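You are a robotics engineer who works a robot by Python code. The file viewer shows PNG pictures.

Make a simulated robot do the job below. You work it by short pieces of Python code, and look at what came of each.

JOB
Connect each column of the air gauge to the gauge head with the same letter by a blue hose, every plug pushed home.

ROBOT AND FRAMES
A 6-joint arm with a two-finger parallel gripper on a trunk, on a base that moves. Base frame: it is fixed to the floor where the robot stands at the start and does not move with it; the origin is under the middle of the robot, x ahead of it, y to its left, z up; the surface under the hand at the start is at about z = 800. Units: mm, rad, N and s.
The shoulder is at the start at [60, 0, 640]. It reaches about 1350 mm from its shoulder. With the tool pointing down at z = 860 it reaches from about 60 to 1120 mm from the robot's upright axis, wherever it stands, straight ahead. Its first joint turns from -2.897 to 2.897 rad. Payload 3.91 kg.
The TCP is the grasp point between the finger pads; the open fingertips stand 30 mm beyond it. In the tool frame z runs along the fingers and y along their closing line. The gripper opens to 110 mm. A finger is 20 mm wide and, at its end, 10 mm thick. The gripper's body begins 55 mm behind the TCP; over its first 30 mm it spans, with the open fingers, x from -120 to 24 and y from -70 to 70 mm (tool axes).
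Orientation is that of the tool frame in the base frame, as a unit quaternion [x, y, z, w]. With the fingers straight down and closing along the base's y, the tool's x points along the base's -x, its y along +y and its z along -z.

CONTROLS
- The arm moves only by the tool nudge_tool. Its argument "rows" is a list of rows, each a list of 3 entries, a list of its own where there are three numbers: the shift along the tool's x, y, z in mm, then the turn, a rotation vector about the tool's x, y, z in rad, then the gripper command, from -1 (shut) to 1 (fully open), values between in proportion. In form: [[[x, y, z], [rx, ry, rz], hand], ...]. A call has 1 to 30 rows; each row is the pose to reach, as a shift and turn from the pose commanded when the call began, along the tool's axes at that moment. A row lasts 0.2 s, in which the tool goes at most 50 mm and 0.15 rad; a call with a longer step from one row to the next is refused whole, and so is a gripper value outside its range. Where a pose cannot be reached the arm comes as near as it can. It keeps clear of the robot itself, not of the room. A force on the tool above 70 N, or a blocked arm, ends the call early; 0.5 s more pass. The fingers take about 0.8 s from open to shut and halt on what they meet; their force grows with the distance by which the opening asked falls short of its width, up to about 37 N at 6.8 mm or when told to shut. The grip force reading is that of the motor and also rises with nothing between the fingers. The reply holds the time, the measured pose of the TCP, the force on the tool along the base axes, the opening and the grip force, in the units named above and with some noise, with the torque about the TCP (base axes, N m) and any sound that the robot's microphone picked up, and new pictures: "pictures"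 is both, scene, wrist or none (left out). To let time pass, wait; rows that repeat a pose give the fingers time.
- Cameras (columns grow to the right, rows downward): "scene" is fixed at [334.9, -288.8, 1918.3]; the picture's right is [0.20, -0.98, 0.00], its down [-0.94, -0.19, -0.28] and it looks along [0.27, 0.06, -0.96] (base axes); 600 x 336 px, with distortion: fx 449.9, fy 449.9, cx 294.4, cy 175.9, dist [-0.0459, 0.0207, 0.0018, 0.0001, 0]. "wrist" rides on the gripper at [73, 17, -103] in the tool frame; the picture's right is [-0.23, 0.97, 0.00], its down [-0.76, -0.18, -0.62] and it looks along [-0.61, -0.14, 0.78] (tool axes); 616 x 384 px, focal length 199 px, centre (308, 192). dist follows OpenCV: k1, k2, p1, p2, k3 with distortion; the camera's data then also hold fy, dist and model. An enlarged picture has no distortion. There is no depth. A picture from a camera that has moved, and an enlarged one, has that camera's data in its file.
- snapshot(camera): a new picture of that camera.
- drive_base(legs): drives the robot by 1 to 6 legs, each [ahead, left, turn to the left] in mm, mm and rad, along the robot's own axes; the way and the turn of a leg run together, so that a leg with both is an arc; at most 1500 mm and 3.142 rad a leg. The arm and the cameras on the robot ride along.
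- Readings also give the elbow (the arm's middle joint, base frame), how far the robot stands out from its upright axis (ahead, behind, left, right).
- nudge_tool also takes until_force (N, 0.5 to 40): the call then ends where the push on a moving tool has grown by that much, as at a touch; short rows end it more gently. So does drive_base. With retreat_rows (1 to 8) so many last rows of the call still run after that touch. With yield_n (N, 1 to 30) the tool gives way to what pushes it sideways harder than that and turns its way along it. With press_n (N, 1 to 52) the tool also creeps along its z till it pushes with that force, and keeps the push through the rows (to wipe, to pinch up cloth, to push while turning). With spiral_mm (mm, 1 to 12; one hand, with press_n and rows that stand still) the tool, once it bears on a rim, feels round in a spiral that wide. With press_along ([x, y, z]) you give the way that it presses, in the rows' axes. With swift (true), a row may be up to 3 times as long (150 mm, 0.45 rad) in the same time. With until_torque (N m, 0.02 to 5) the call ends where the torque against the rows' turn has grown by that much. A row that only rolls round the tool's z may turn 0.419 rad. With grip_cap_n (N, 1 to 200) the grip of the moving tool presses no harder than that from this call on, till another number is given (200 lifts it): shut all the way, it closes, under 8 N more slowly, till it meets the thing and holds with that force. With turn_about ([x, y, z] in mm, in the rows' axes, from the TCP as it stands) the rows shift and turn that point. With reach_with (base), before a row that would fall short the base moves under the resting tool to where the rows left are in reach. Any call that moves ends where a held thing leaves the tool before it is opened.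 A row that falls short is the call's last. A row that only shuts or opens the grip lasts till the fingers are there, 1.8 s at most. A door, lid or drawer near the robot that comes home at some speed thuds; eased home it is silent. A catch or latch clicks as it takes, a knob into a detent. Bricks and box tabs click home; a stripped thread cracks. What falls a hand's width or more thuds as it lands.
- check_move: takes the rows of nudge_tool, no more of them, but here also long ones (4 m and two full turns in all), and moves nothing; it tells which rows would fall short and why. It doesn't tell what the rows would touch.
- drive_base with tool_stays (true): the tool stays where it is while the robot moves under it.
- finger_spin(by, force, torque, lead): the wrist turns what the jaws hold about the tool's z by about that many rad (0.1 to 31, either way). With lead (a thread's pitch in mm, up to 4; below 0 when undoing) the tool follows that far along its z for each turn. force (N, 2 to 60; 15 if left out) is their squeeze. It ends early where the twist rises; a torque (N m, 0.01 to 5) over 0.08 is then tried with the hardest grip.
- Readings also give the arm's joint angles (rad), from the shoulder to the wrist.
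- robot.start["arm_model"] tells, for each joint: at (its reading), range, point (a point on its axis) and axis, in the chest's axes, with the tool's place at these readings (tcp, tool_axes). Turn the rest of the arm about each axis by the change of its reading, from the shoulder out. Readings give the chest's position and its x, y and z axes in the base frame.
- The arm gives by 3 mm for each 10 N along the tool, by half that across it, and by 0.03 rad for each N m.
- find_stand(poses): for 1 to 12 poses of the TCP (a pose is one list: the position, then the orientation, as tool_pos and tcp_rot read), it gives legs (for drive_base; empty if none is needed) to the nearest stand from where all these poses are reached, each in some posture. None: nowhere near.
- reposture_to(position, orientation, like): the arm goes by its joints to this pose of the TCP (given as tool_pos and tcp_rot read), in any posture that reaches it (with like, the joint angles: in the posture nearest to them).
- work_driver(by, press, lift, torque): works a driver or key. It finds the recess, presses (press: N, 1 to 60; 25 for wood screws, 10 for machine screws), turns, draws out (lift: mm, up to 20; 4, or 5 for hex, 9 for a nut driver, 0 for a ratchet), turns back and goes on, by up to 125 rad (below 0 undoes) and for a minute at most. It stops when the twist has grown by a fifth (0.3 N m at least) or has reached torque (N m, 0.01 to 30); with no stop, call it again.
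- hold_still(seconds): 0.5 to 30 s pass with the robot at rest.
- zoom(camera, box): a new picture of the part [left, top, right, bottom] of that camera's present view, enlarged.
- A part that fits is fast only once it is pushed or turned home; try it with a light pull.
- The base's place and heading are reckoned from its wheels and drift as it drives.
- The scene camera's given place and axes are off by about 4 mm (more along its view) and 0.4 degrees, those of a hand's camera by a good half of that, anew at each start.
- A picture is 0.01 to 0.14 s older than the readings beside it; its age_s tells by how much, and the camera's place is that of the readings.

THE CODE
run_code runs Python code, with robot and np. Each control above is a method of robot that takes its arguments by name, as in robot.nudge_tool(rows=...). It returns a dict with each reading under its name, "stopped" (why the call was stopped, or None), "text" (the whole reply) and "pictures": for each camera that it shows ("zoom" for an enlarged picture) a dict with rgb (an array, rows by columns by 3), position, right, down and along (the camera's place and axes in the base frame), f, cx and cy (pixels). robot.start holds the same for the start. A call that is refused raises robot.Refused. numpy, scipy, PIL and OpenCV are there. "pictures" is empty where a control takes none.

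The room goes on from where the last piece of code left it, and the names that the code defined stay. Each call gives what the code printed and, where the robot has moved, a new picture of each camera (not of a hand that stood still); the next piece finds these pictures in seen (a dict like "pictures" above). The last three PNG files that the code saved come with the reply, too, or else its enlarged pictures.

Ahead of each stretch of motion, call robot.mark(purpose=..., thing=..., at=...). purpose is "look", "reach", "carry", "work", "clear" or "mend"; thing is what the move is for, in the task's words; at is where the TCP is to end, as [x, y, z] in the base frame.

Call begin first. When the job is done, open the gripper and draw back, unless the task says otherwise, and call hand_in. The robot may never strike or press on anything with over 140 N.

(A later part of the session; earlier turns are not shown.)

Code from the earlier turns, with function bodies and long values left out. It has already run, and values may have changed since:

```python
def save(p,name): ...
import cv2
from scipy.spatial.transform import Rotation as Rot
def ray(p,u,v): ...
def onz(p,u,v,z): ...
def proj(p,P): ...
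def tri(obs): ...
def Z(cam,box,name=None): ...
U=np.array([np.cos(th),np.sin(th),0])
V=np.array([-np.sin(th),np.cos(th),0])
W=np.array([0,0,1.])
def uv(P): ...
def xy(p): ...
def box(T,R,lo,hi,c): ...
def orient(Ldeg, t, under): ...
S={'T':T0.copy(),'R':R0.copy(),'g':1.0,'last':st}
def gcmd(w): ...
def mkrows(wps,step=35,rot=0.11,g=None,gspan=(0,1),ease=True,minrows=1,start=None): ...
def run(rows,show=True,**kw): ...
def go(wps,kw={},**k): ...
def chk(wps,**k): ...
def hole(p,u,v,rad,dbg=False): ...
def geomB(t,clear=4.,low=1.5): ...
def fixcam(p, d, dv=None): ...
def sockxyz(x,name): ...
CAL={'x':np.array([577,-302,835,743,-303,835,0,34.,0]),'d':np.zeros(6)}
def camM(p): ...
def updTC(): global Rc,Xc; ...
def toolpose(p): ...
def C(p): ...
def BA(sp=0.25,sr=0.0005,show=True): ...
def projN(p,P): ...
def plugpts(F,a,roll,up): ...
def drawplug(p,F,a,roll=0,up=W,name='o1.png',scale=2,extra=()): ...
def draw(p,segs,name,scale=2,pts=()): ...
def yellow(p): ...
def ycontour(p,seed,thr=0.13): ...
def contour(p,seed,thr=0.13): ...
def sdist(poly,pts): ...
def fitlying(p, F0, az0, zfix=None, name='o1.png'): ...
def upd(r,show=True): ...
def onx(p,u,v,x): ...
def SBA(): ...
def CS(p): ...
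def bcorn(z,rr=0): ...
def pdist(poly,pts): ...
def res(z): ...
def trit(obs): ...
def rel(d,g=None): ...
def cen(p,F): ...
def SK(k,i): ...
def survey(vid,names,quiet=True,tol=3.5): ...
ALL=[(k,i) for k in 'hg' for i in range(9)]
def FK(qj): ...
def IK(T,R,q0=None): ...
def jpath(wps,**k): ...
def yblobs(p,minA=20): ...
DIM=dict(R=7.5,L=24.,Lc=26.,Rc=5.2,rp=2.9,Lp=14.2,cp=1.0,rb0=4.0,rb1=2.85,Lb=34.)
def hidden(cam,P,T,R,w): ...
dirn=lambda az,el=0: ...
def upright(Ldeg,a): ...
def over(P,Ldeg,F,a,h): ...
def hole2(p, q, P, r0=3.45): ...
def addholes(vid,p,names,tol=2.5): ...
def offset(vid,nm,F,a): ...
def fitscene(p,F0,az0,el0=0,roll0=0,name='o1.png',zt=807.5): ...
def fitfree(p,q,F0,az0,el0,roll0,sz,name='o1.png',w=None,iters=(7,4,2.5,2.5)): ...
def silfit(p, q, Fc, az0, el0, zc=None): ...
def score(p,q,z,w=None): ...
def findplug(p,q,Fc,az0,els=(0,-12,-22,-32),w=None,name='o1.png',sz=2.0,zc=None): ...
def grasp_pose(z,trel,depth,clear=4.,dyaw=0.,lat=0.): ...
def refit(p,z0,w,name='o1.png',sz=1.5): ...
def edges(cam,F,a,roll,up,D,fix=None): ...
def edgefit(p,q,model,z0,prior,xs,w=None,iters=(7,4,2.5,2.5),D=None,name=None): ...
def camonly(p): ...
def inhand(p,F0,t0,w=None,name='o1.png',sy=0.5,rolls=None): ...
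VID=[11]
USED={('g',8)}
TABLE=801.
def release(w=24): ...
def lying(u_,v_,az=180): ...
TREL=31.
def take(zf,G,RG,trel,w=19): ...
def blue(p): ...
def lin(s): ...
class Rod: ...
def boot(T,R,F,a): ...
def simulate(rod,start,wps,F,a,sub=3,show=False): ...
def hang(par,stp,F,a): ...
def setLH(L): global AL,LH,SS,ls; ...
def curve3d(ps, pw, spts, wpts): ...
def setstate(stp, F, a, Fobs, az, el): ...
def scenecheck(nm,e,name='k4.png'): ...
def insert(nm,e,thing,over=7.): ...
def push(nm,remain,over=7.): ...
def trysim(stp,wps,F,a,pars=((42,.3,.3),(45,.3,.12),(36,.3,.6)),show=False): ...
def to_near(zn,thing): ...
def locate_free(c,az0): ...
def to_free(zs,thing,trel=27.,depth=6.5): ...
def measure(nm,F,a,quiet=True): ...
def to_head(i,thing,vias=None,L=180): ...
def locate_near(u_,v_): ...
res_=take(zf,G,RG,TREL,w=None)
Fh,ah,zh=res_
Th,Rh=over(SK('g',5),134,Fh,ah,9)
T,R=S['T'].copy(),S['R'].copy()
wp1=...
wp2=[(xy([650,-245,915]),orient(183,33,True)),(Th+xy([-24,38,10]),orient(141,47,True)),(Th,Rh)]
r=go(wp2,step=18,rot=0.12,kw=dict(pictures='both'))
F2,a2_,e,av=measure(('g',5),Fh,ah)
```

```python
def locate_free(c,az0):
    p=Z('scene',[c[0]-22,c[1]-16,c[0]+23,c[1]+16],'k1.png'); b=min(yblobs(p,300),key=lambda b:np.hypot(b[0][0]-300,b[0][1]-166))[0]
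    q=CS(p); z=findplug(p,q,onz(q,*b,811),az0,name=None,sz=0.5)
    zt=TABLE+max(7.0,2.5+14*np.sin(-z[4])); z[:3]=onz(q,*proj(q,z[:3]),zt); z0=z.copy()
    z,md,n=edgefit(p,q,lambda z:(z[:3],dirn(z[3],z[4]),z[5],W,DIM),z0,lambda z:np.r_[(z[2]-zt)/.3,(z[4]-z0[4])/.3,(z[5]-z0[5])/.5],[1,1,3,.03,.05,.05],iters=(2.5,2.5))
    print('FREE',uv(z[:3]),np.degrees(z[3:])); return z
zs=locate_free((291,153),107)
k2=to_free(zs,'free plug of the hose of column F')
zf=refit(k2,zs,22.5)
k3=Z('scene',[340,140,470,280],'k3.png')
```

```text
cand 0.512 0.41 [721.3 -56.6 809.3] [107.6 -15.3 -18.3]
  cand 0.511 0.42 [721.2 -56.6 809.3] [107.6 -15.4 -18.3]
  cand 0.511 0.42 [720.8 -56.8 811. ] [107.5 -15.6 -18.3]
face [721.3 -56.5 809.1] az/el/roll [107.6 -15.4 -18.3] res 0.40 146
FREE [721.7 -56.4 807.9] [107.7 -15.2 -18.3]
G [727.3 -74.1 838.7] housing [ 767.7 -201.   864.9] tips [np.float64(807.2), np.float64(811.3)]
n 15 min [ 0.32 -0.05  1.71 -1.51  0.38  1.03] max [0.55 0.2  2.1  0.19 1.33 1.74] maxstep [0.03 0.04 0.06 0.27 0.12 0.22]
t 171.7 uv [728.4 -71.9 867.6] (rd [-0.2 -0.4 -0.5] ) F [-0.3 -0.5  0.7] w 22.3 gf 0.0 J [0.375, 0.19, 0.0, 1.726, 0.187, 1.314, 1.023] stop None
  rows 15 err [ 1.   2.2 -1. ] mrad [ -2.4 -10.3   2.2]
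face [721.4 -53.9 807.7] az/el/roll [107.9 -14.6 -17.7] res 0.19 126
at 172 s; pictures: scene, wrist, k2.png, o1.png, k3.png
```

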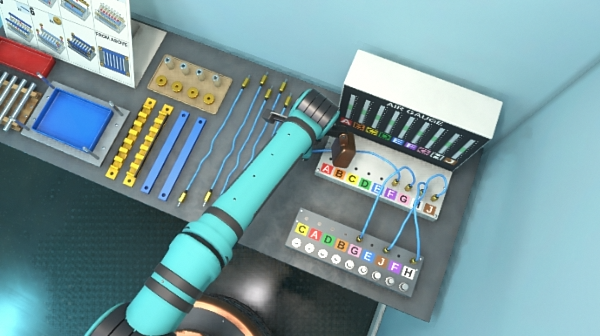

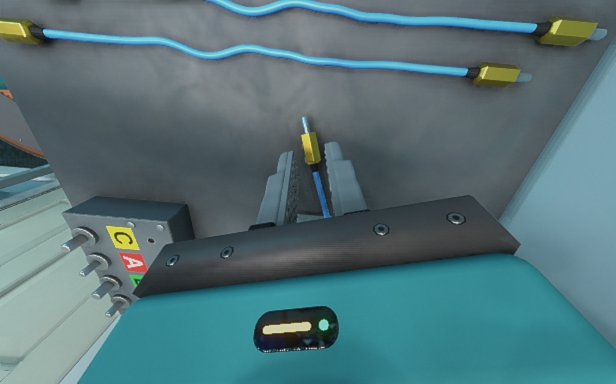

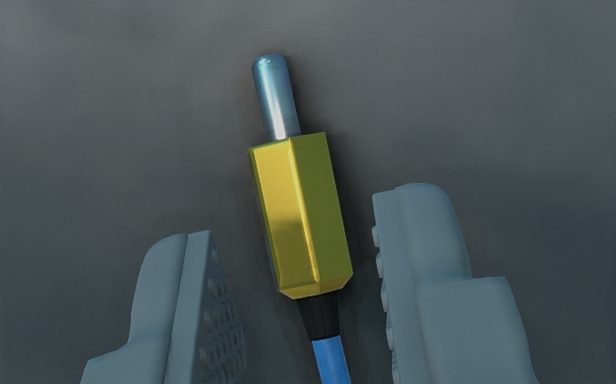

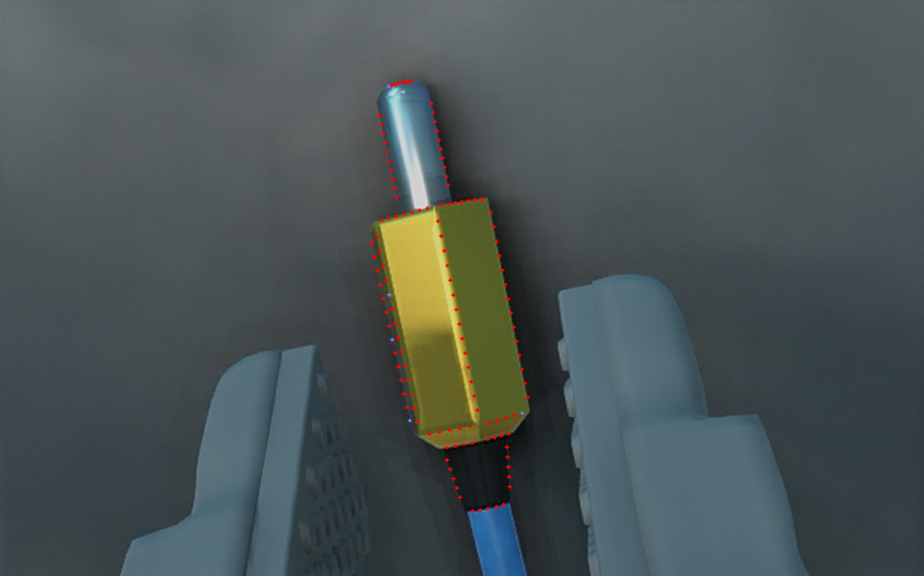

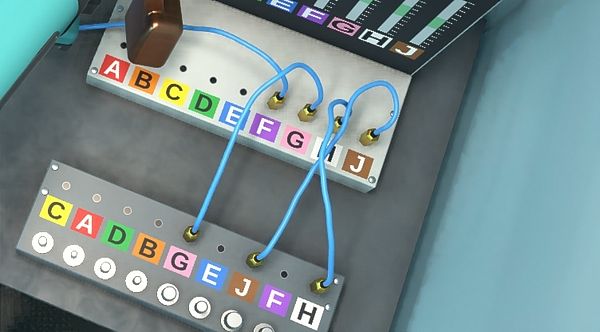

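```python
G,RG,Ft=grasp_pose(zf,27,6.5,clear=3.5); print('to go',uv(G-S['T']))
res_=take(zf,G,RG,27,w=None)
```

```text
to go [ -1.2  -0.  -29.4]
t 173.4 uv [727.6 -72.4 840.6] (rd [-0.6 -0.2 -1.3] ) F [-0.5  0.4 -0.1] w 22.3 gf 0.1 J [0.379, 0.206, 0.0, 1.759, 0.202, 1.285, 1.009] stop None
face [723.2 -55.2 807.8] az/el/roll [109.5 -14.6 -12.6] res 0.29 146
 before closing: F [10.2  1.  36. ] trel 27.2 clear 2.8 depth 3.9
t 174.0 uv [727.3 -72.6 840.5] (rd [-0.7 -0.1 -1.3] ) F [0.3 0.1 1.1] w 12.9 gf 36.9 J [0.38, 0.206, 0.0, 1.759, 0.202, 1.286, 1.009] stop None
F [10.55 -0.19 35.39] pitch/yaw/roll [ 29.    -0.42 -16.44] clear 3.1 depth 5.3 tip [22.8  -0.29 42.18] spread [0.02 0.01 0.02] res 0.16 90
at 174 s; pictures: scene, wrist, o2.png, o1.png
```

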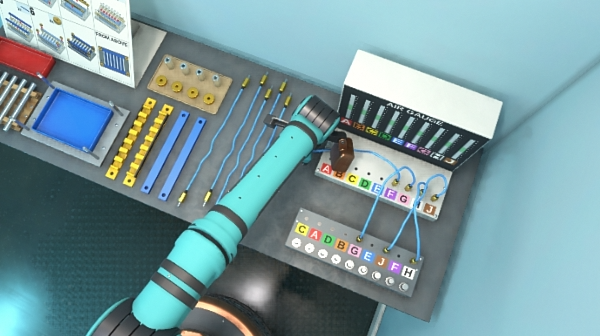

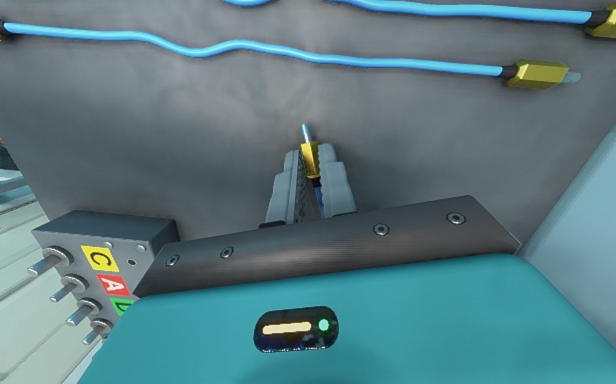

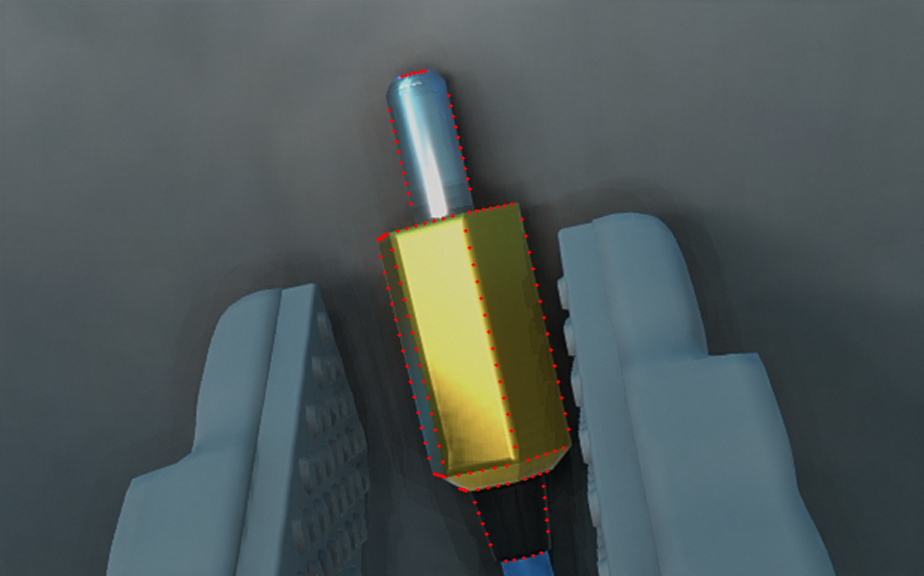

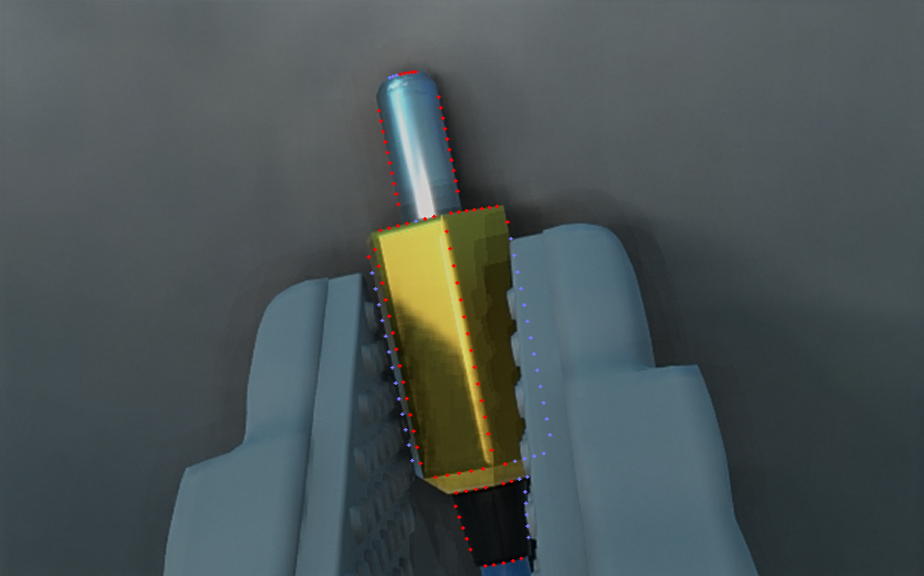

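```python
Fh,ah,zh=res_
Th,Rh=over(SK('h',7),180,Fh,ah,10.5)
to_head(7,'free plug of hose F to head F',vias=[(xy([610,-200,945]),orient(142,28,True)),(xy([545,-340,970]),orient(172,55,True)),(Th+xy([-2,2,45]),Rh)])
k3=Z('scene',[330,140,470,290],'k3.png')
F2,a2_,e,av=measure(('h',7),Fh,ah)
scenecheck(('h',7),e)
```

```text
n 24 min [ 0.38 -0.24  1.71 -0.22  0.51 -1.86] max [1.13 0.21 2.14 1.37 1.35 1.02] maxstep [0.08 0.05 0.05 0.27 0.11 0.34]
t 179.3 uv [ 550.2 -408.8  886.7] (rd [-1.9  1.1  0.1] ) F [0.7 0.7 0. ] w 11.6 gf 36.9 J [1.131, -0.03, 0.0, 2.147, 1.368, 0.803, -1.864] stop None
  rows 24 err [ 0.2 -1.6  0.7] mrad [-3.6  2.6 -0.9]
[]
dv [-0.55  0.4   0.54] [('h', 3), ('h', 5)]
F [10.52 -0.14 35.92] pitch/yaw/roll [26.17 -0.13 30.72] clear 3.1 depth 3.7 tip [23.09 -0.17 42.09] spread [0. 0. 0.] res 0.21 80
 tip moved in hand [ 0.3  0.1 -0.1]
 old:tip-socket uv [-0.54 -1.34 11.7 ] in L,y [ 0.53 -1.3 ] axis [ -0.14  -0.2  -57.3 ]
 new:tip-socket uv [-0.75 -1.22 11.49] in L,y [ 0.75 -1.18] axis [ -2.97   0.09 -57.22]
at 179 s; pictures: scene, wrist, k3.png, o1.png, k4.png
```

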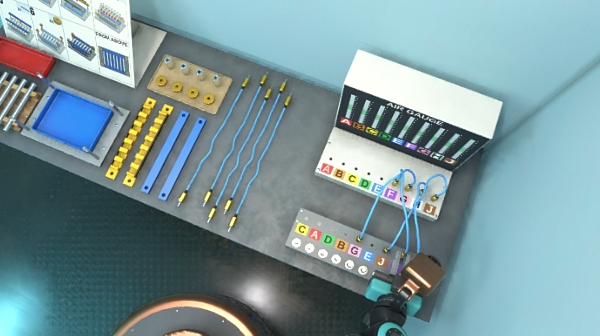

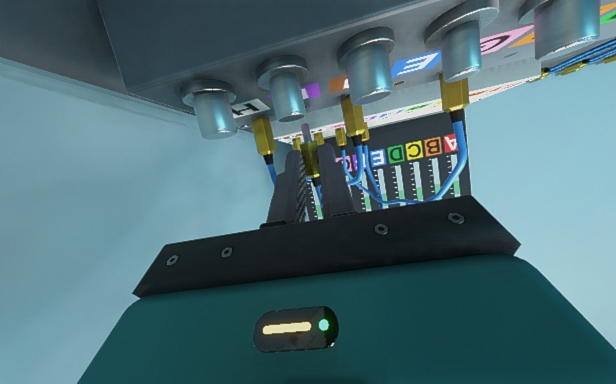

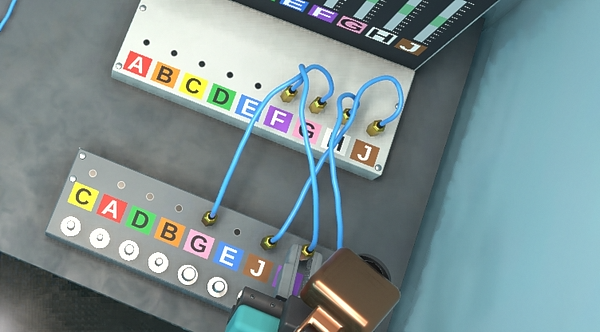

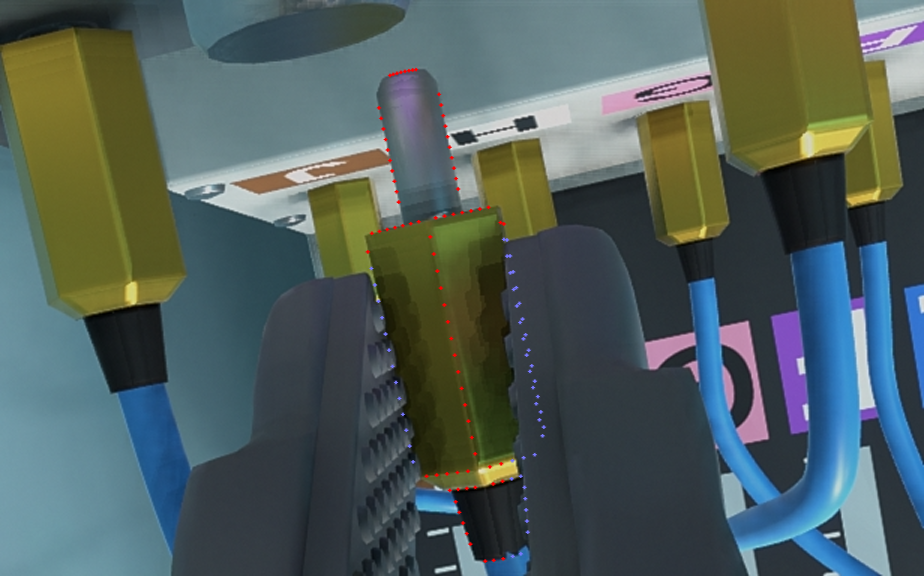

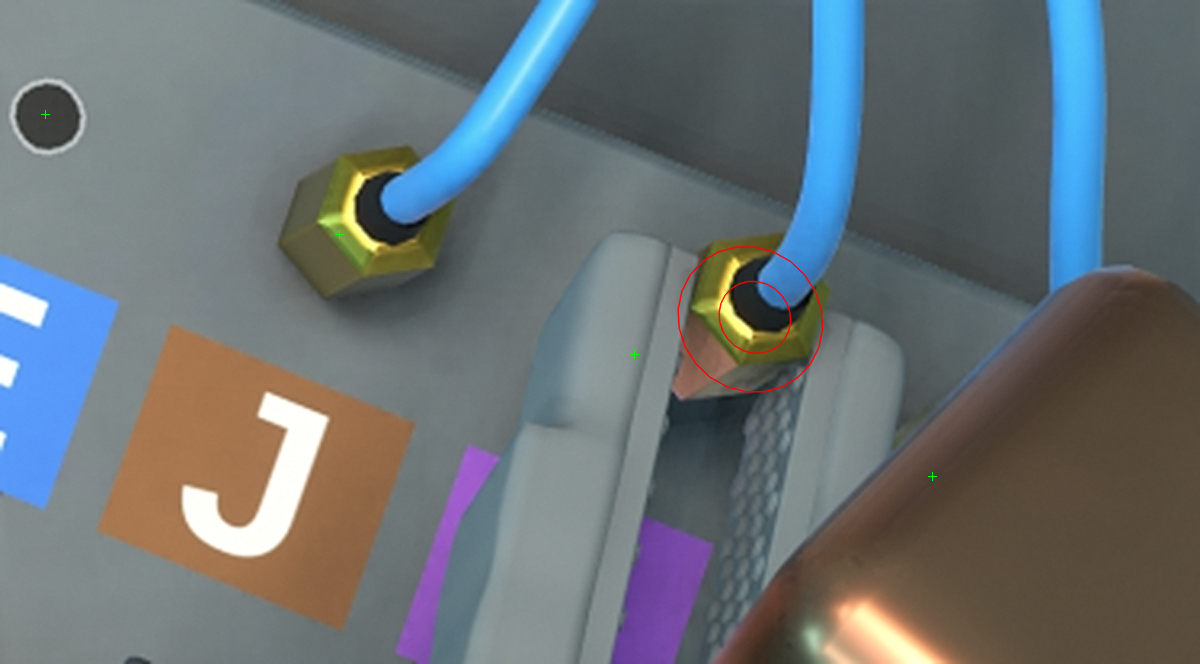

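```python
def insert(nm,e,thing,av=None,Ftip=None,over=7.):
    robot.mark(purpose='work',thing=thing,at=(S['T']-e-W*14).tolist())
    lat=-np.array([e[0],e[1],0]); T,R=S['T'].copy(),S['R'].copy(); gap=e[2]
    rv=np.cross(av,-W) if av is not None else np.zeros(3)
    if np.linalg.norm(rv)<0.02: rv=np.zeros(3)
    off=np.zeros(3) if Ftip is None else R@Ftip-Rot.from_rotvec(rv).apply(R@Ftip)
    ds=np.linspace(max(2,gap-6),gap+5,5)
    if gap>10: ds=np.r_[2,ds]
    r=run([[(R.T@(lat+off-W*d)).round(2).tolist(),(R.T@rv).round(5).tolist(),S['g']] for d in ds],until_force=10,pictures='wrist')
    dz=(T+off-S['T'])[2]; print(' entered by %.1f'%(dz-gap))
    if dz-gap<(2.5 if r['stopped'] else 1.5): return False
    return push(nm,14-(dz-gap),over)
h4=Z('wrist',[235,95,385,189],'h4.png')
ok=insert(('h',7),e-0.5*U,'push the plug into the socket of head F',av,F2+14*a2_)
h3=Z('wrist',[220,105,400,217],'h3.png')
zn=locate_near(489,-2)
```

```text
t 180.9 uv [ 549.9 -406.2  870.2] (rd [-2.8 -0.6  0.9] ) F [ 0.2 -2.7  2.6] w 11.6 gf 36.9 J [1.136, -0.016, 0.0, 2.185, 1.48, 0.815, -1.983] stop None
 entered by 3.7
t 182.0 uv [ 548.6 -407.8  860.1] (rd [-1.8  1.1 -0.3] ) F [ 1.   0.6 20.2] w 11.6 gf 36.9 J [1.141, 0.0, 0.0, 2.199, 1.524, 0.827, -2.037] stop None
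 left 0.3 snap True ['heard: snap']
t 182.7 uv [ 547.7 -407.6  860.2] (rd [-0.5  0.7  0.2] ) F [-3.6  1.4 -3.2] w 11.6 gf 37.2 J [1.138, -0.003, 0.0, 2.192, 1.489, 0.817, -2.0] stop None
 pull 3.2 N, rose 0.1 []
  cand 0.552 0.39 [489.3  -1.6 807.4] [179.9  -0.5   1.1]
  cand 0.445 0.23 [489.3  -1.6 807.4] [180.   -0.3 -25.7]
  cand 0.445 0.23 [489.3  -1.6 807.4] [180.   -0.3  34.3]
face [489.3  -1.6 807.3] az/el/roll [179.9  -0.5   1.1] res 0.37 144
at 183 s; pictures: scene, wrist, h4.png, h3.png, k5.png
```

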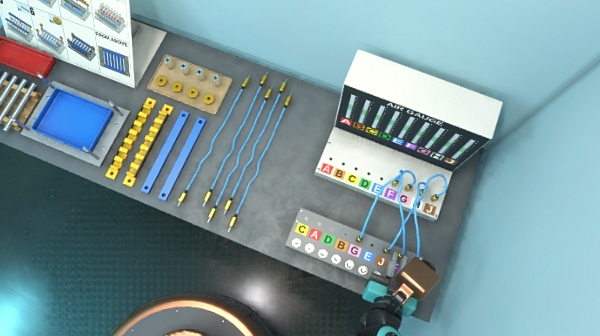

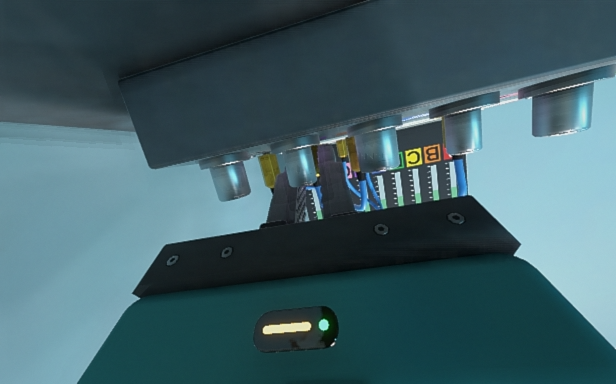

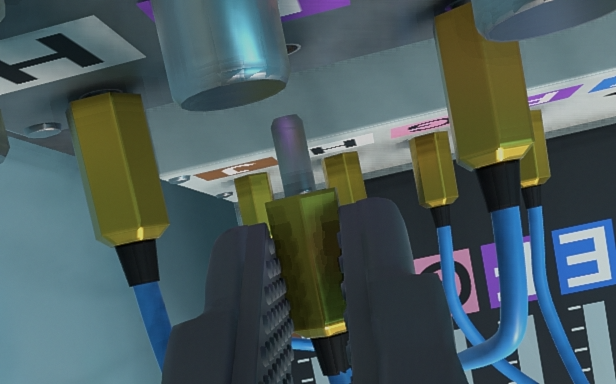

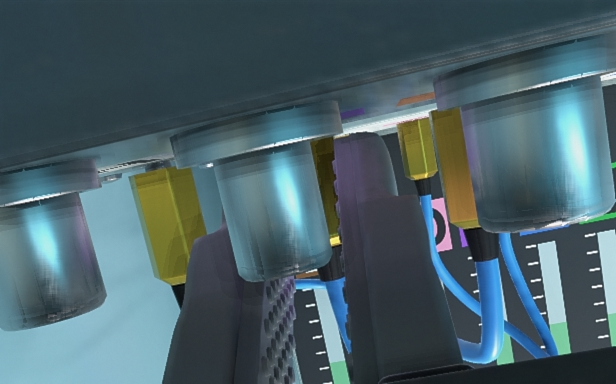

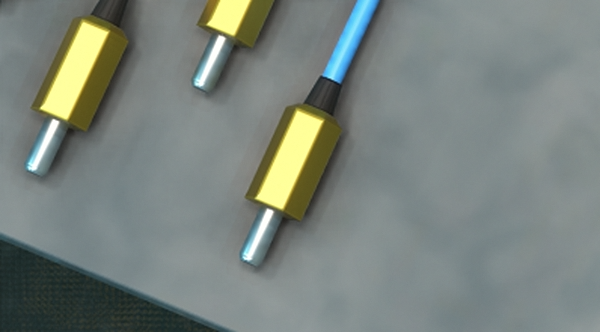

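```python
def seated(p,vid,nm,name=None):
    q=fixcam(p,CAL['d'],CAL['dv'].get(vid)); P=sockxyz(CAL['x'],nm); best=None
    mdl=lambda z:(z[:3],-W,z[3],U,{**DIM,'rp':0.01,'Lp':1.6,'cp':0.0})
    if '_im' not in p: p['_im']=cv2.GaussianBlur(np.log(p['rgb'].astype(np.float32)+15),(0,0),0.9)
    for ro in np.radians([0,15,30,45]):
        for dz in (0,1.2):
            z,md,n=edgefit(p,q,mdl,np.r_[P+W*dz,ro],lambda z:np.r_[(z[:2]-P[:2])/.4],[1,1,1,.05],iters=(5,3,2.5))
            if best is None or md/n<best[0]: best=(md/n,z,md,n)
    z,md,n=edgefit(p,q,mdl,best[1],lambda z:np.r_[(z[:2]-P[:2])/.4],[1,1,1,.05],iters=(2.5,),name=name)
    with np.printoptions(precision=2): print(nm,'face-socket',uv(z[:3]-P),'res %.2f'%md,n)
vid=VID[0]-1
for nm in [('h',8),('h',6),('g',6)]: seated(h4,vid,nm,name='o_%s%d.png'%nm)
print(proj(fixcam(h4,CAL['d'],CAL['dv'][vid]),SK('h',7)),proj(fixcam(h4,CAL['d'],CAL['dv'][vid]),SK('h',8)))
```

```text
('h', 8) face-socket [-0.22 -0.1   1.35] res 0.58 129
('h', 6) face-socket [0.2  0.5  1.82] res 0.41 109
('g', 6) face-socket [ 0.22 -0.44 -0.25] res 0.41 143
[279.   51.6] [101.9  96.3]
at 183 s; pictures: o_h8.png, o_h6.png, o_g6.png
```

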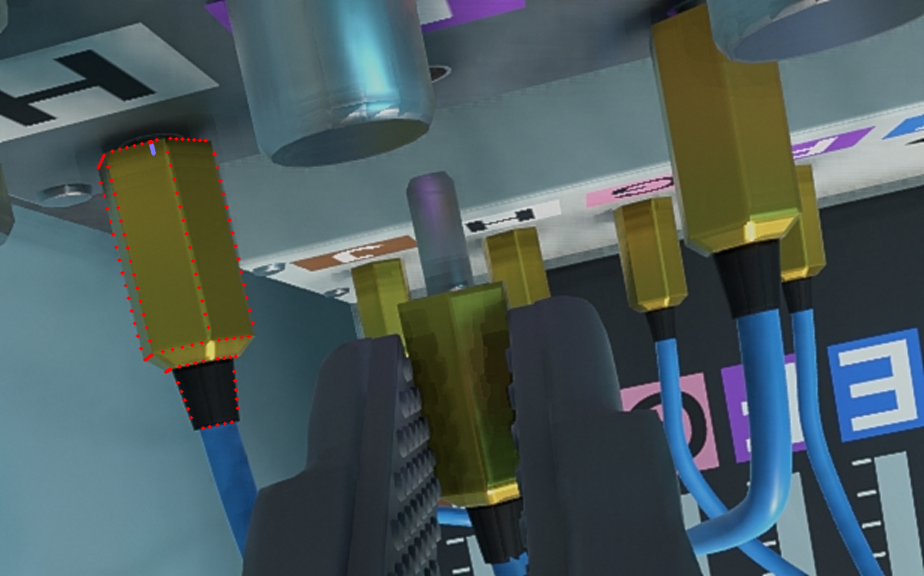

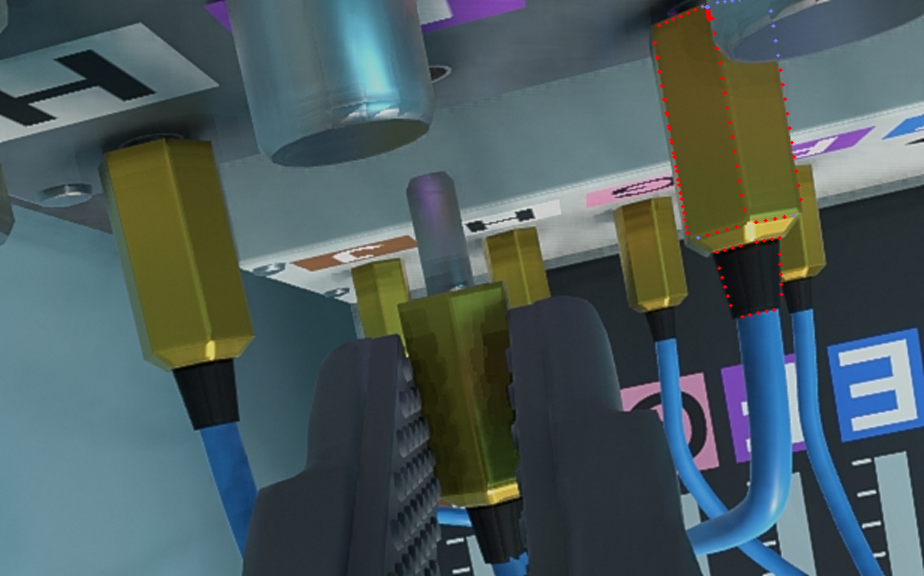

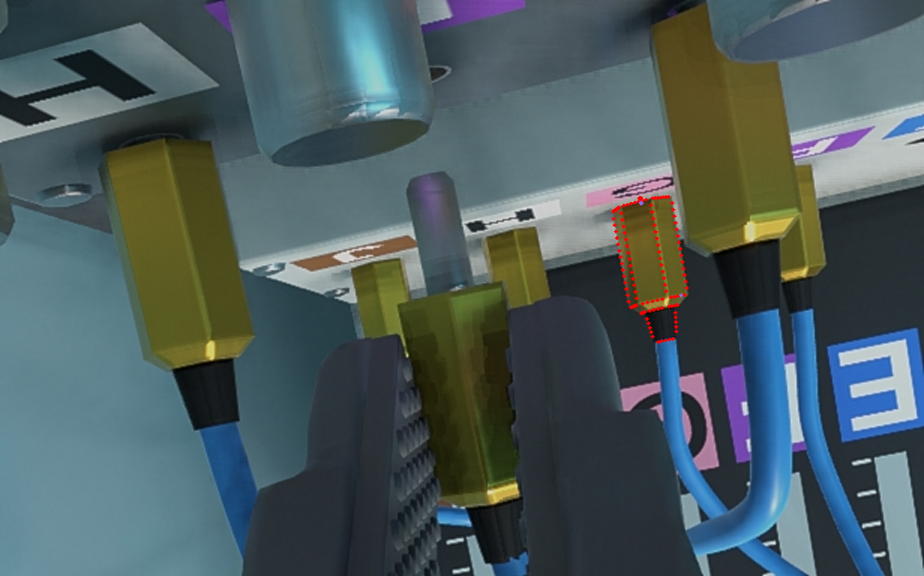

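```python
RW=(SK('h',0)-SK('h',8))/8   # one socket to the left
def hop(n,thing):
    # open, back out along the fingers, go n sockets left, and come in again
    T,R=S['T'].copy(),S['R'].copy(); back=-R[:,2]*25+W*4; d=RW*n+W*1.0
    robot.mark(purpose='mend',thing=thing,at=(T+d).tolist())
    Fz=S['last']['wrist_force']; rl=np.array(Fz,float)/2.6; g=gcmd(21)
    pts=[rl,rl+back*.55,rl+back+d*.08]+[rl+back+d*f for f in np.linspace(0,1,2+abs(n))[1:-1]]+[rl+back+d*.97,rl+back*.8+d]
    r=run([rel(p_,g) for p_ in pts],pictures='wrist')
    return T+d
tgt=hop(-1,'press the plug in head H home again')
h3=Z('wrist',[220,95,400,207],'h3.png')
vid=VID[0]; VID[0]+=1; print(survey(vid,[n for n in ALL if n not in USED])); BA(sp=0.8,sr=0.001,show=False)
print('plug h8 in tool',S['R'].T@(SK('h',8)-CAL['dv'].get(vid,np.zeros(6))[:3]-S['T']),'to go',uv(tgt-S['T']))
for nm in [('h',7),('h',8)]: seated(h3,vid,nm,name='o_%s%d.png'%nm)
```

```text
t 184.5 uv [ 531.5 -439.7  875.4] (rd [-2.8 -0.3 -0.4] ) F [-0.8  0.  -0.1] w 20.7 gf 0.0 J [1.203, 0.01, 0.0, 2.15, 1.442, 0.874, -1.981] stop None
0
plug h8 in tool [16.6 -1.8 57.6] to go [ 16.3  -2.  -14.2]
('h', 7) face-socket [ 0.57 -0.48  0.36] res 0.20 70
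('h', 8) face-socket [0.47 0.9  1.78] res 0.64 107
at 185 s; pictures: scene, wrist, h3.png, o_h7.png, o_h8.png
```

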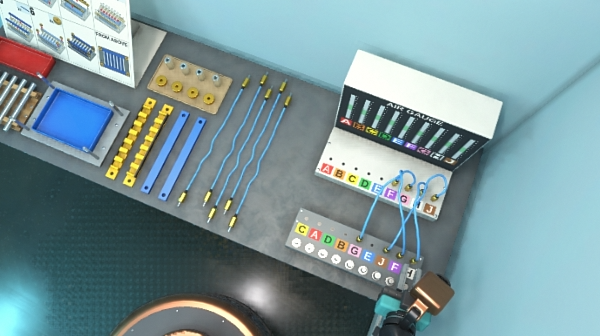

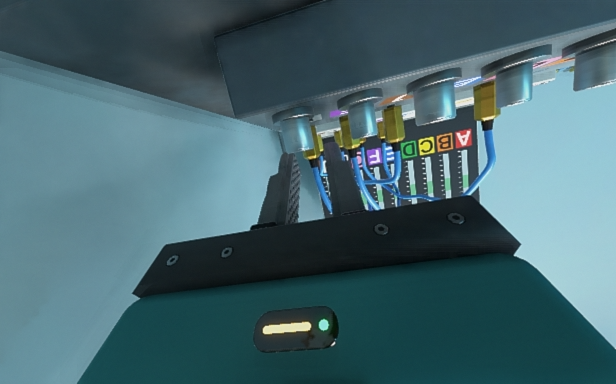

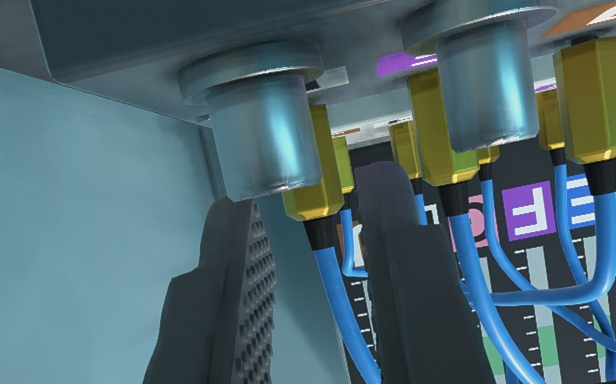

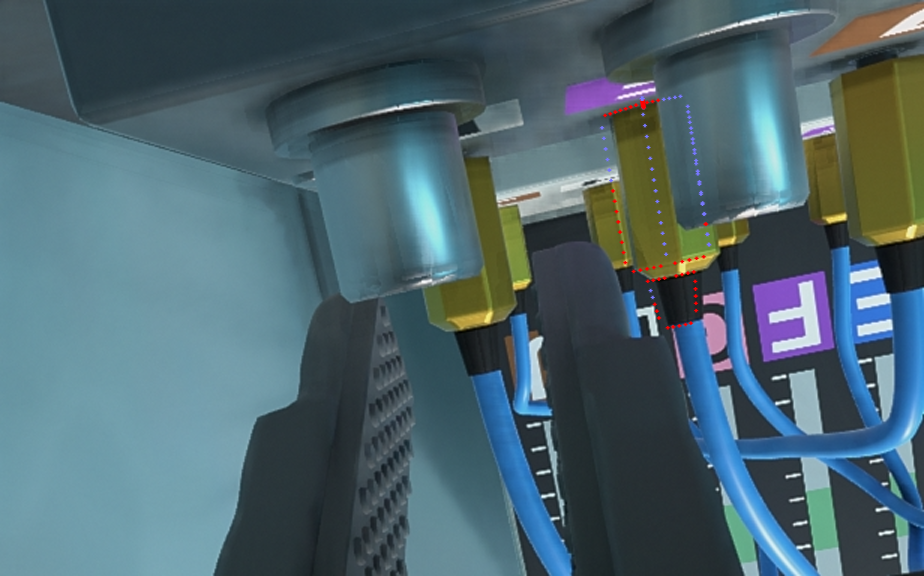

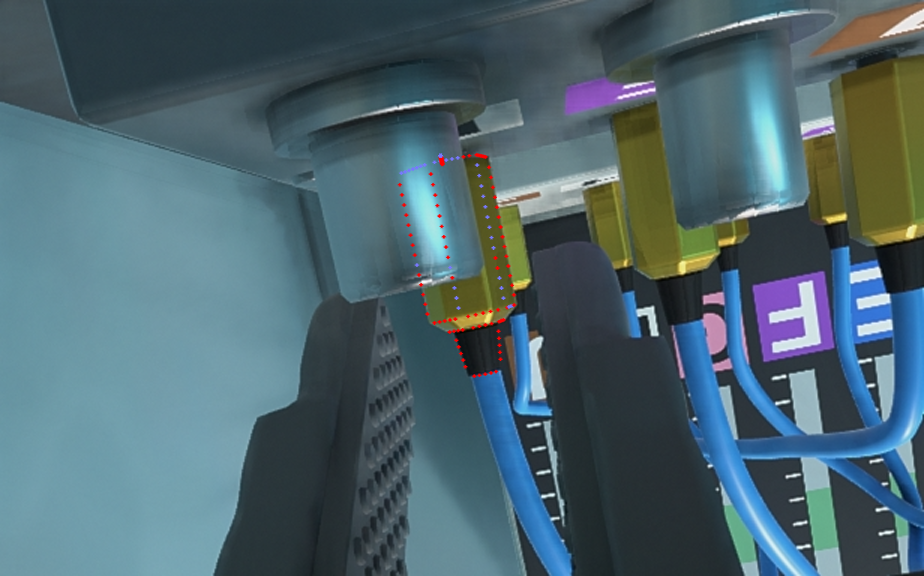

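```python
def repress(d,push=6.5):
    r=run([rel(d*f) for f in (.35,.7,1.)],until_force=8,pictures='wrist')
    if r['stopped']: return
    z0=S['T'][2]
    r=run([rel([0,0,0],-1)]+[rel(-W*x,-1) for x in (push*.5,push)],until_force=22,pictures='wrist')
    print(' sank %.1f'%(z0-S['T'][2]),[l for l in r['text'].split('\n') if 'heard' in l])
d=xy([17.5,-1.2,-13.0])
repress(d)
h3=Z('wrist',[220,105,400,217],'h3.png')
```

```text
t 185.9 uv [ 548.2 -441.9  861.9] (rd [-1.6 -0.2  0. ] ) F [-0.1 -0.3  1. ] w 20.7 gf 0.1 J [1.176, 0.038, 0.0, 2.145, 1.475, 0.852, -2.009] stop None
t 187.1 uv [ 548.5 -441.5  858.6] (rd [-2.1 -0.3  2.1] ) F [ 2.3  0.1 13.3] w 13.6 gf 36.8 J [1.18, 0.042, 0.0, 2.15, 1.497, 0.859, -2.033] stop None
 sank 3.3 []
at 187 s; pictures: scene, wrist, h3.png
```

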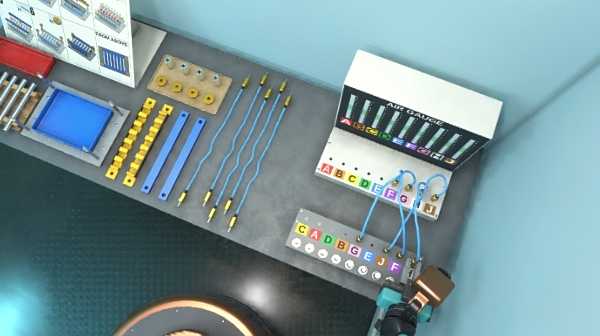

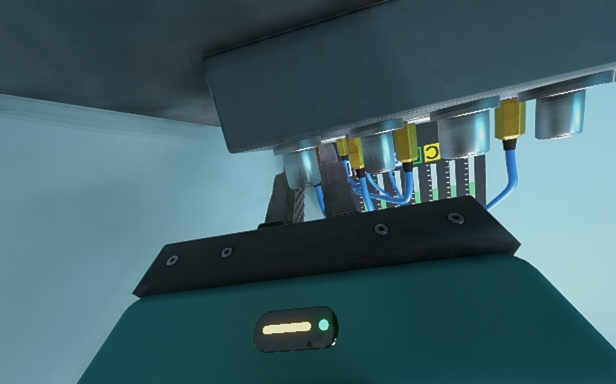

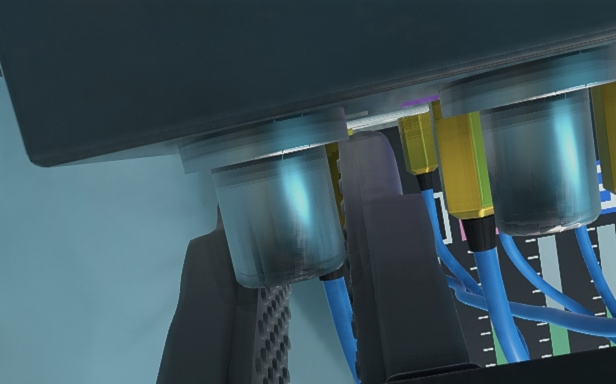

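```python
def hop(n,thing,up=1.5):
    T,R=S['T'].copy(),S['R'].copy(); back=-R[:,2]*25+W*4; d=RW*n
    robot.mark(purpose='mend',thing=thing,at=(T+d).tolist())
    rl=np.array(S['last']['wrist_force'],float)/2.6; g=gcmd(21)
    pts=[rl+back*.55,rl+back+d*.08]+[rl+back+d*f for f in np.linspace(0,1,2+abs(n))[1:-1]]+[rl+back+d*.97,rl+back*.8+d]
    r=run([rel([0,0,0],g)]+[rel(p_,g) for p_ in pts],pictures='wrist')
def aim_at(nm,name='o1.png',want=(9.5,0,35.2)):
    p=Z('wrist',[220,95,400,207],'h3.png'); vid=VID[0]; VID[0]+=1
    n=survey(vid,[n for n in ALL if n not in USED]); BA(sp=0.8,sr=0.001,show=False); dv=CAL['dv'].get(vid,np.zeros(6))
    P=sockxyz(CAL['x'],nm)-dv[:3]; d=P+W*1.5-(S['T']+S['R']@np.array(want)); print('holes',n,'to go',uv(d)); return p,vid,d
hop(2,'press the plug in head J home again')
p,vid,d=aim_at(('h',6),want=(10.5,0,35.9))
for nm in [('h',8),('h',7),('h',6),('h',4)]: seated(p,vid,nm,name='o_%s%d.png'%nm if nm[1] in(6,8) else None)
```

```text
t 190.0 uv [ 530.7 -374.1  872.6] (rd [-1.6  0.3  0.9] ) F [-0.2 -0.1  0.6] w 21.6 gf 0.1 J [1.129, -0.075, 0.0, 2.246, 1.485, 0.815, -1.981] stop None
holes 0 to go [ 17.5   0.7 -10.7]
('h', 8) face-socket [ 0.36  0.32 -0.04] res 0.47 77
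('h', 7) face-socket [0.95 0.69 0.17] res 0.34 95
('h', 6) face-socket [-0.38 -0.13  2.04] res 0.47 100
('h', 4) face-socket [ 0.42 -0.54  0.28] res 0.31 68
at 190 s; pictures: scene, wrist, h3.png, o_h8.png, o_h6.png
```

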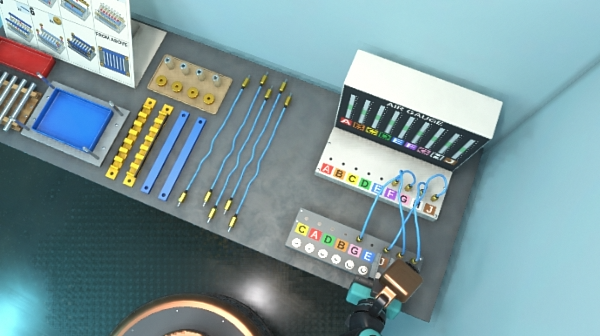

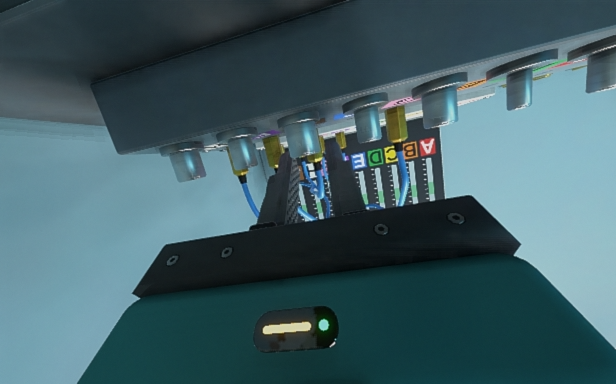

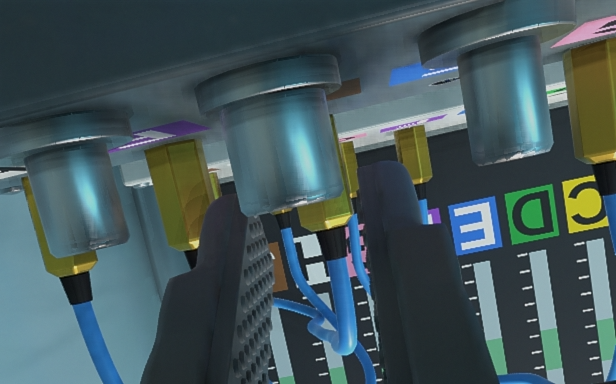

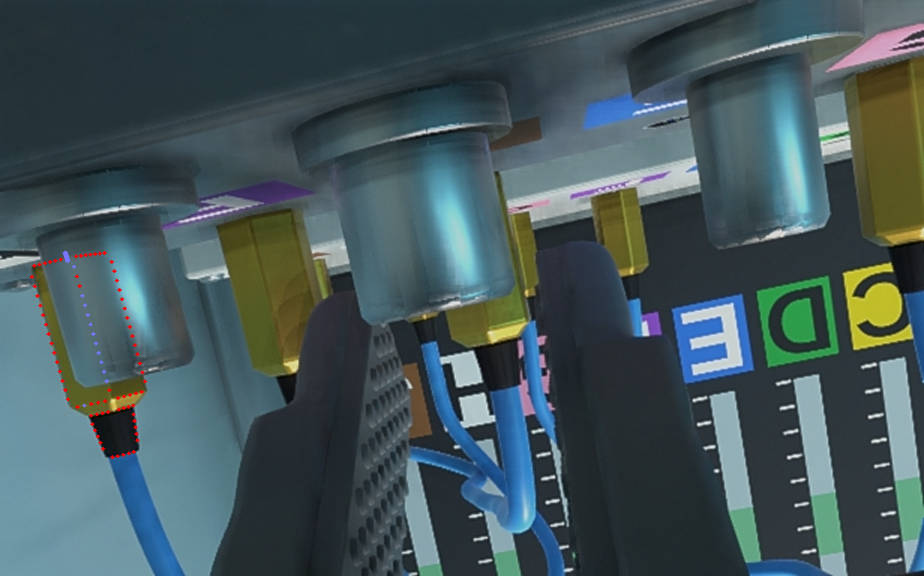

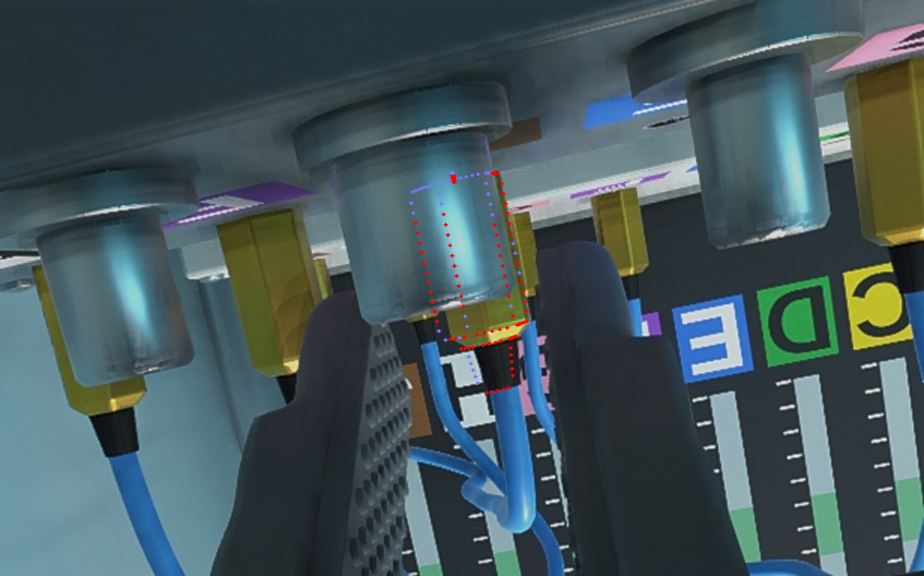

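```python
repress(d+0.6*V+0.5*W,push=7)
h3=Z('wrist',[220,105,400,217],'h3.png')
def push(nm,remain,over=7.):
    T0_=S['T'].copy(); Fl=np.array(S['last']['wrist_force'],float); Fl[2]=0; lat=Fl/3. if np.linalg.norm(Fl)>2 else np.zeros(3)
    pre=max(0,S['last']['wrist_force'][2])/2.
    r=run([rel(lat-W*d) for d in np.linspace(0,remain+over-pre,5)[1:]],until_force=24,pictures='wrist')
    snap='snap' in r['text']; print(' left %.1f'%(remain-(T0_-S['T'])[2]),'snap',snap,[l for l in r['text'].split('\n') if 'heard' in l])
    if not snap: return False
    z1_=S['T'][2]; up=min(11,(max(0,r['wrist_force'][2])+3.5)/(2.7 if nm[0]=='h' else 2.15))
    r=run([rel(W*up*.6),rel(W*up)],pictures='wrist')
    print(' pull %.1f N, rose %.1f'%(-r['wrist_force'][2],S['T'][2]-z1_),[l for l in r['text'].split('\n') if 'heard' in l]); USED.add(nm)
    return True
def release(w=24):
    robot.mark(purpose='clear',thing='seated plug',at=(S['T']-S['R'][:,2]*35).tolist())
    Fz=S['last']['wrist_force'][2]
    return run([rel(W*min(0,Fz/2.2),gcmd(w))],show=False)
```

```text
t 191.2 uv [ 547.4 -372.1  861.7] (rd [-1.4 -1.1  2.4] ) F [ 0.2  0.5 -0.1] w 21.6 gf 0.1 J [1.1, -0.051, 0.0, 2.239, 1.518, 0.791, -2.004] stop None
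t 192.5 uv [ 548.5 -372.5  859. ] (rd [-2.2 -1.1  1.5] ) F [-0.7 -2.4 14.9] w 11.8 gf 36.6 J [1.1, -0.047, 0.0, 2.246, 1.541, 0.792, -2.032] stop None
 sank 2.7 []
at 192 s; pictures: scene, wrist, h3.png
```

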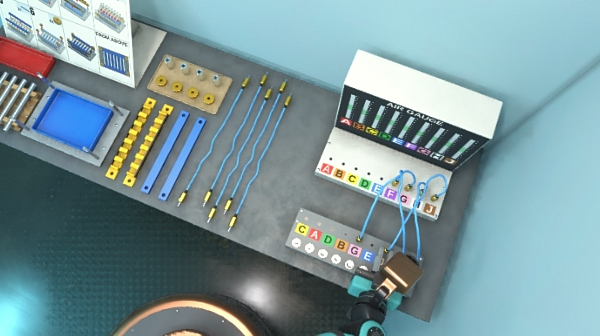

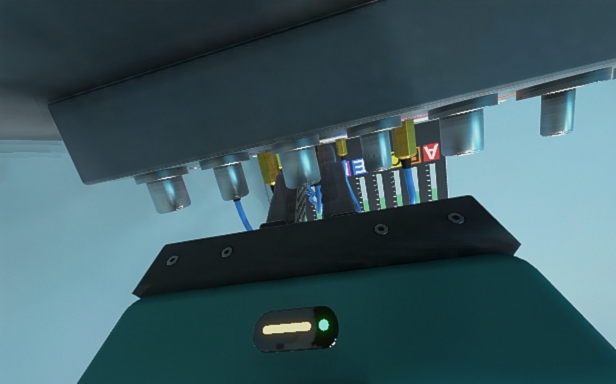

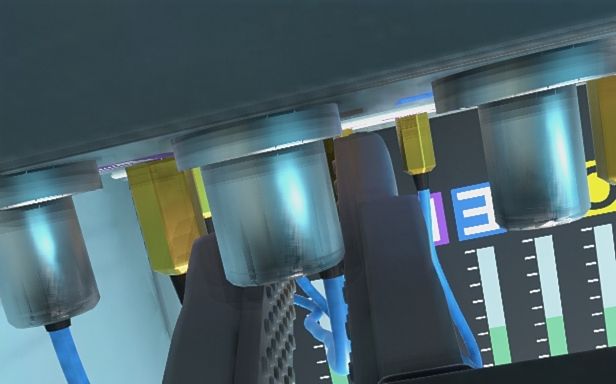

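```python
def release(w=24):
    robot.mark(purpose='clear',thing='seated plug',at=(S['T']-S['R'][:,2]*35).tolist())
    Fz=S['last']['wrist_force'][2]
    if Fz>4: d=W*(Fz-2)/2.9; return run([rel(d),rel(d,gcmd(w))],show=False)
    return run([rel(W*min(0,Fz/2.2),gcmd(w))],show=False)
zf=to_near(zn,'near plug of the fifth blue hose')
k3=Z('scene',[340,150,470,290],'k3.png')
```

```text
t 197.6 uv [514.7  -2.3 858.4] (rd [-0.2  1.3  0.5] ) F [-0.2 -0.2 -0.2] w 21.8 gf 0.1 J [0.22, 0.0, 0.0, 2.019, -0.009, 1.66, -0.017] stop None
  rows 18 err [-2.1 -0.7  0.7] mrad [ 0.3  0.9 -8.4]
face [488.3  -1.2 806.6] az/el/roll [180.    0.1   5.5] res 0.17 139
at 198 s; pictures: scene, wrist, k2.png, k3.png
```

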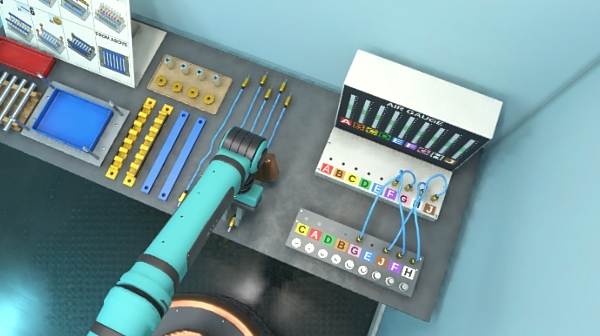

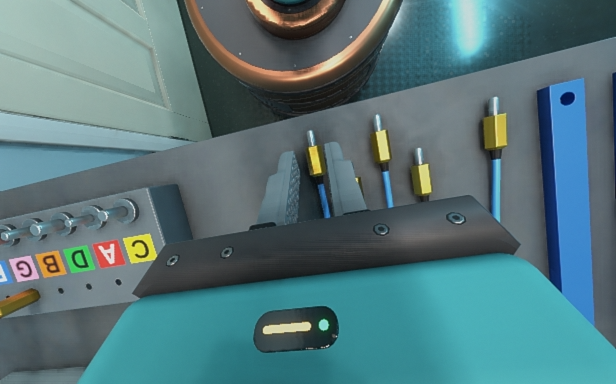

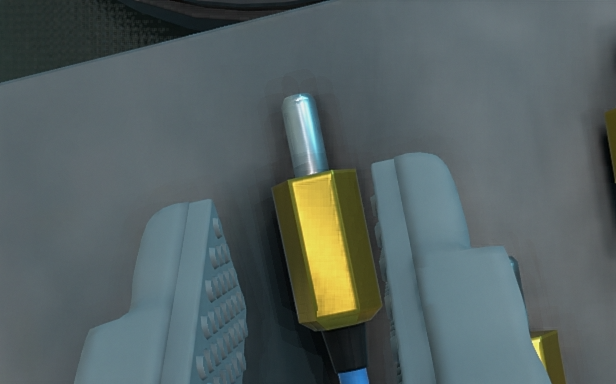

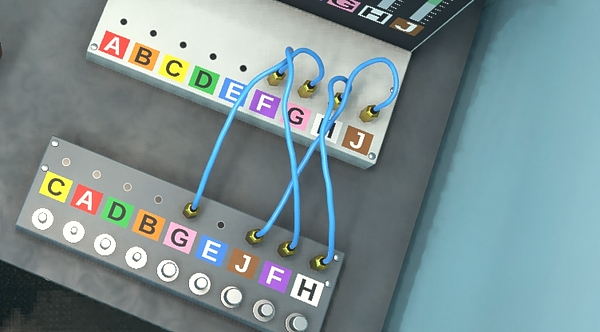

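```python
G,RG,Ft=grasp_pose(np.r_[zf[:4],0,0],TREL,4.5,clear=3.7); print('to go',uv(G-S['T']))
res_=take(zf,G,RG,TREL,w=None)
```

```text
to go [  1.3   1.  -25.5]
t 199.1 uv [516.5   0.1 832.7] (rd [ 0.8 -0.1  1.3] ) F [-0.1  0.4 -0.6] w 21.8 gf 0.0 J [0.216, 0.021, 0.0, 2.047, -0.01, 1.613, -0.021] stop None
face [488.6  -0.8 806.8] az/el/roll [180.1   0.1   1. ] res 0.13 137
 before closing: F [10.5 -1.  36.6] trel 31.1 clear 3.8 depth 4.9
t 199.6 uv [516.3  -0.6 831.8] (rd [0.8 0.1 2.2] ) F [-0.8  0.8 -0.4] w 13.7 gf 37.5 J [0.216, 0.021, 0.0, 2.047, -0.01, 1.613, -0.023] stop None
F [10.48 -0.11 36.23] pitch/yaw/roll [31.09  0.23  1.48] clear 3.6 depth 5.2 tip [22.47 -0.06 43.46] spread [0.01 0.   0.02] res 0.14 103
at 200 s; pictures: scene, wrist, o2.png, o1.png
```

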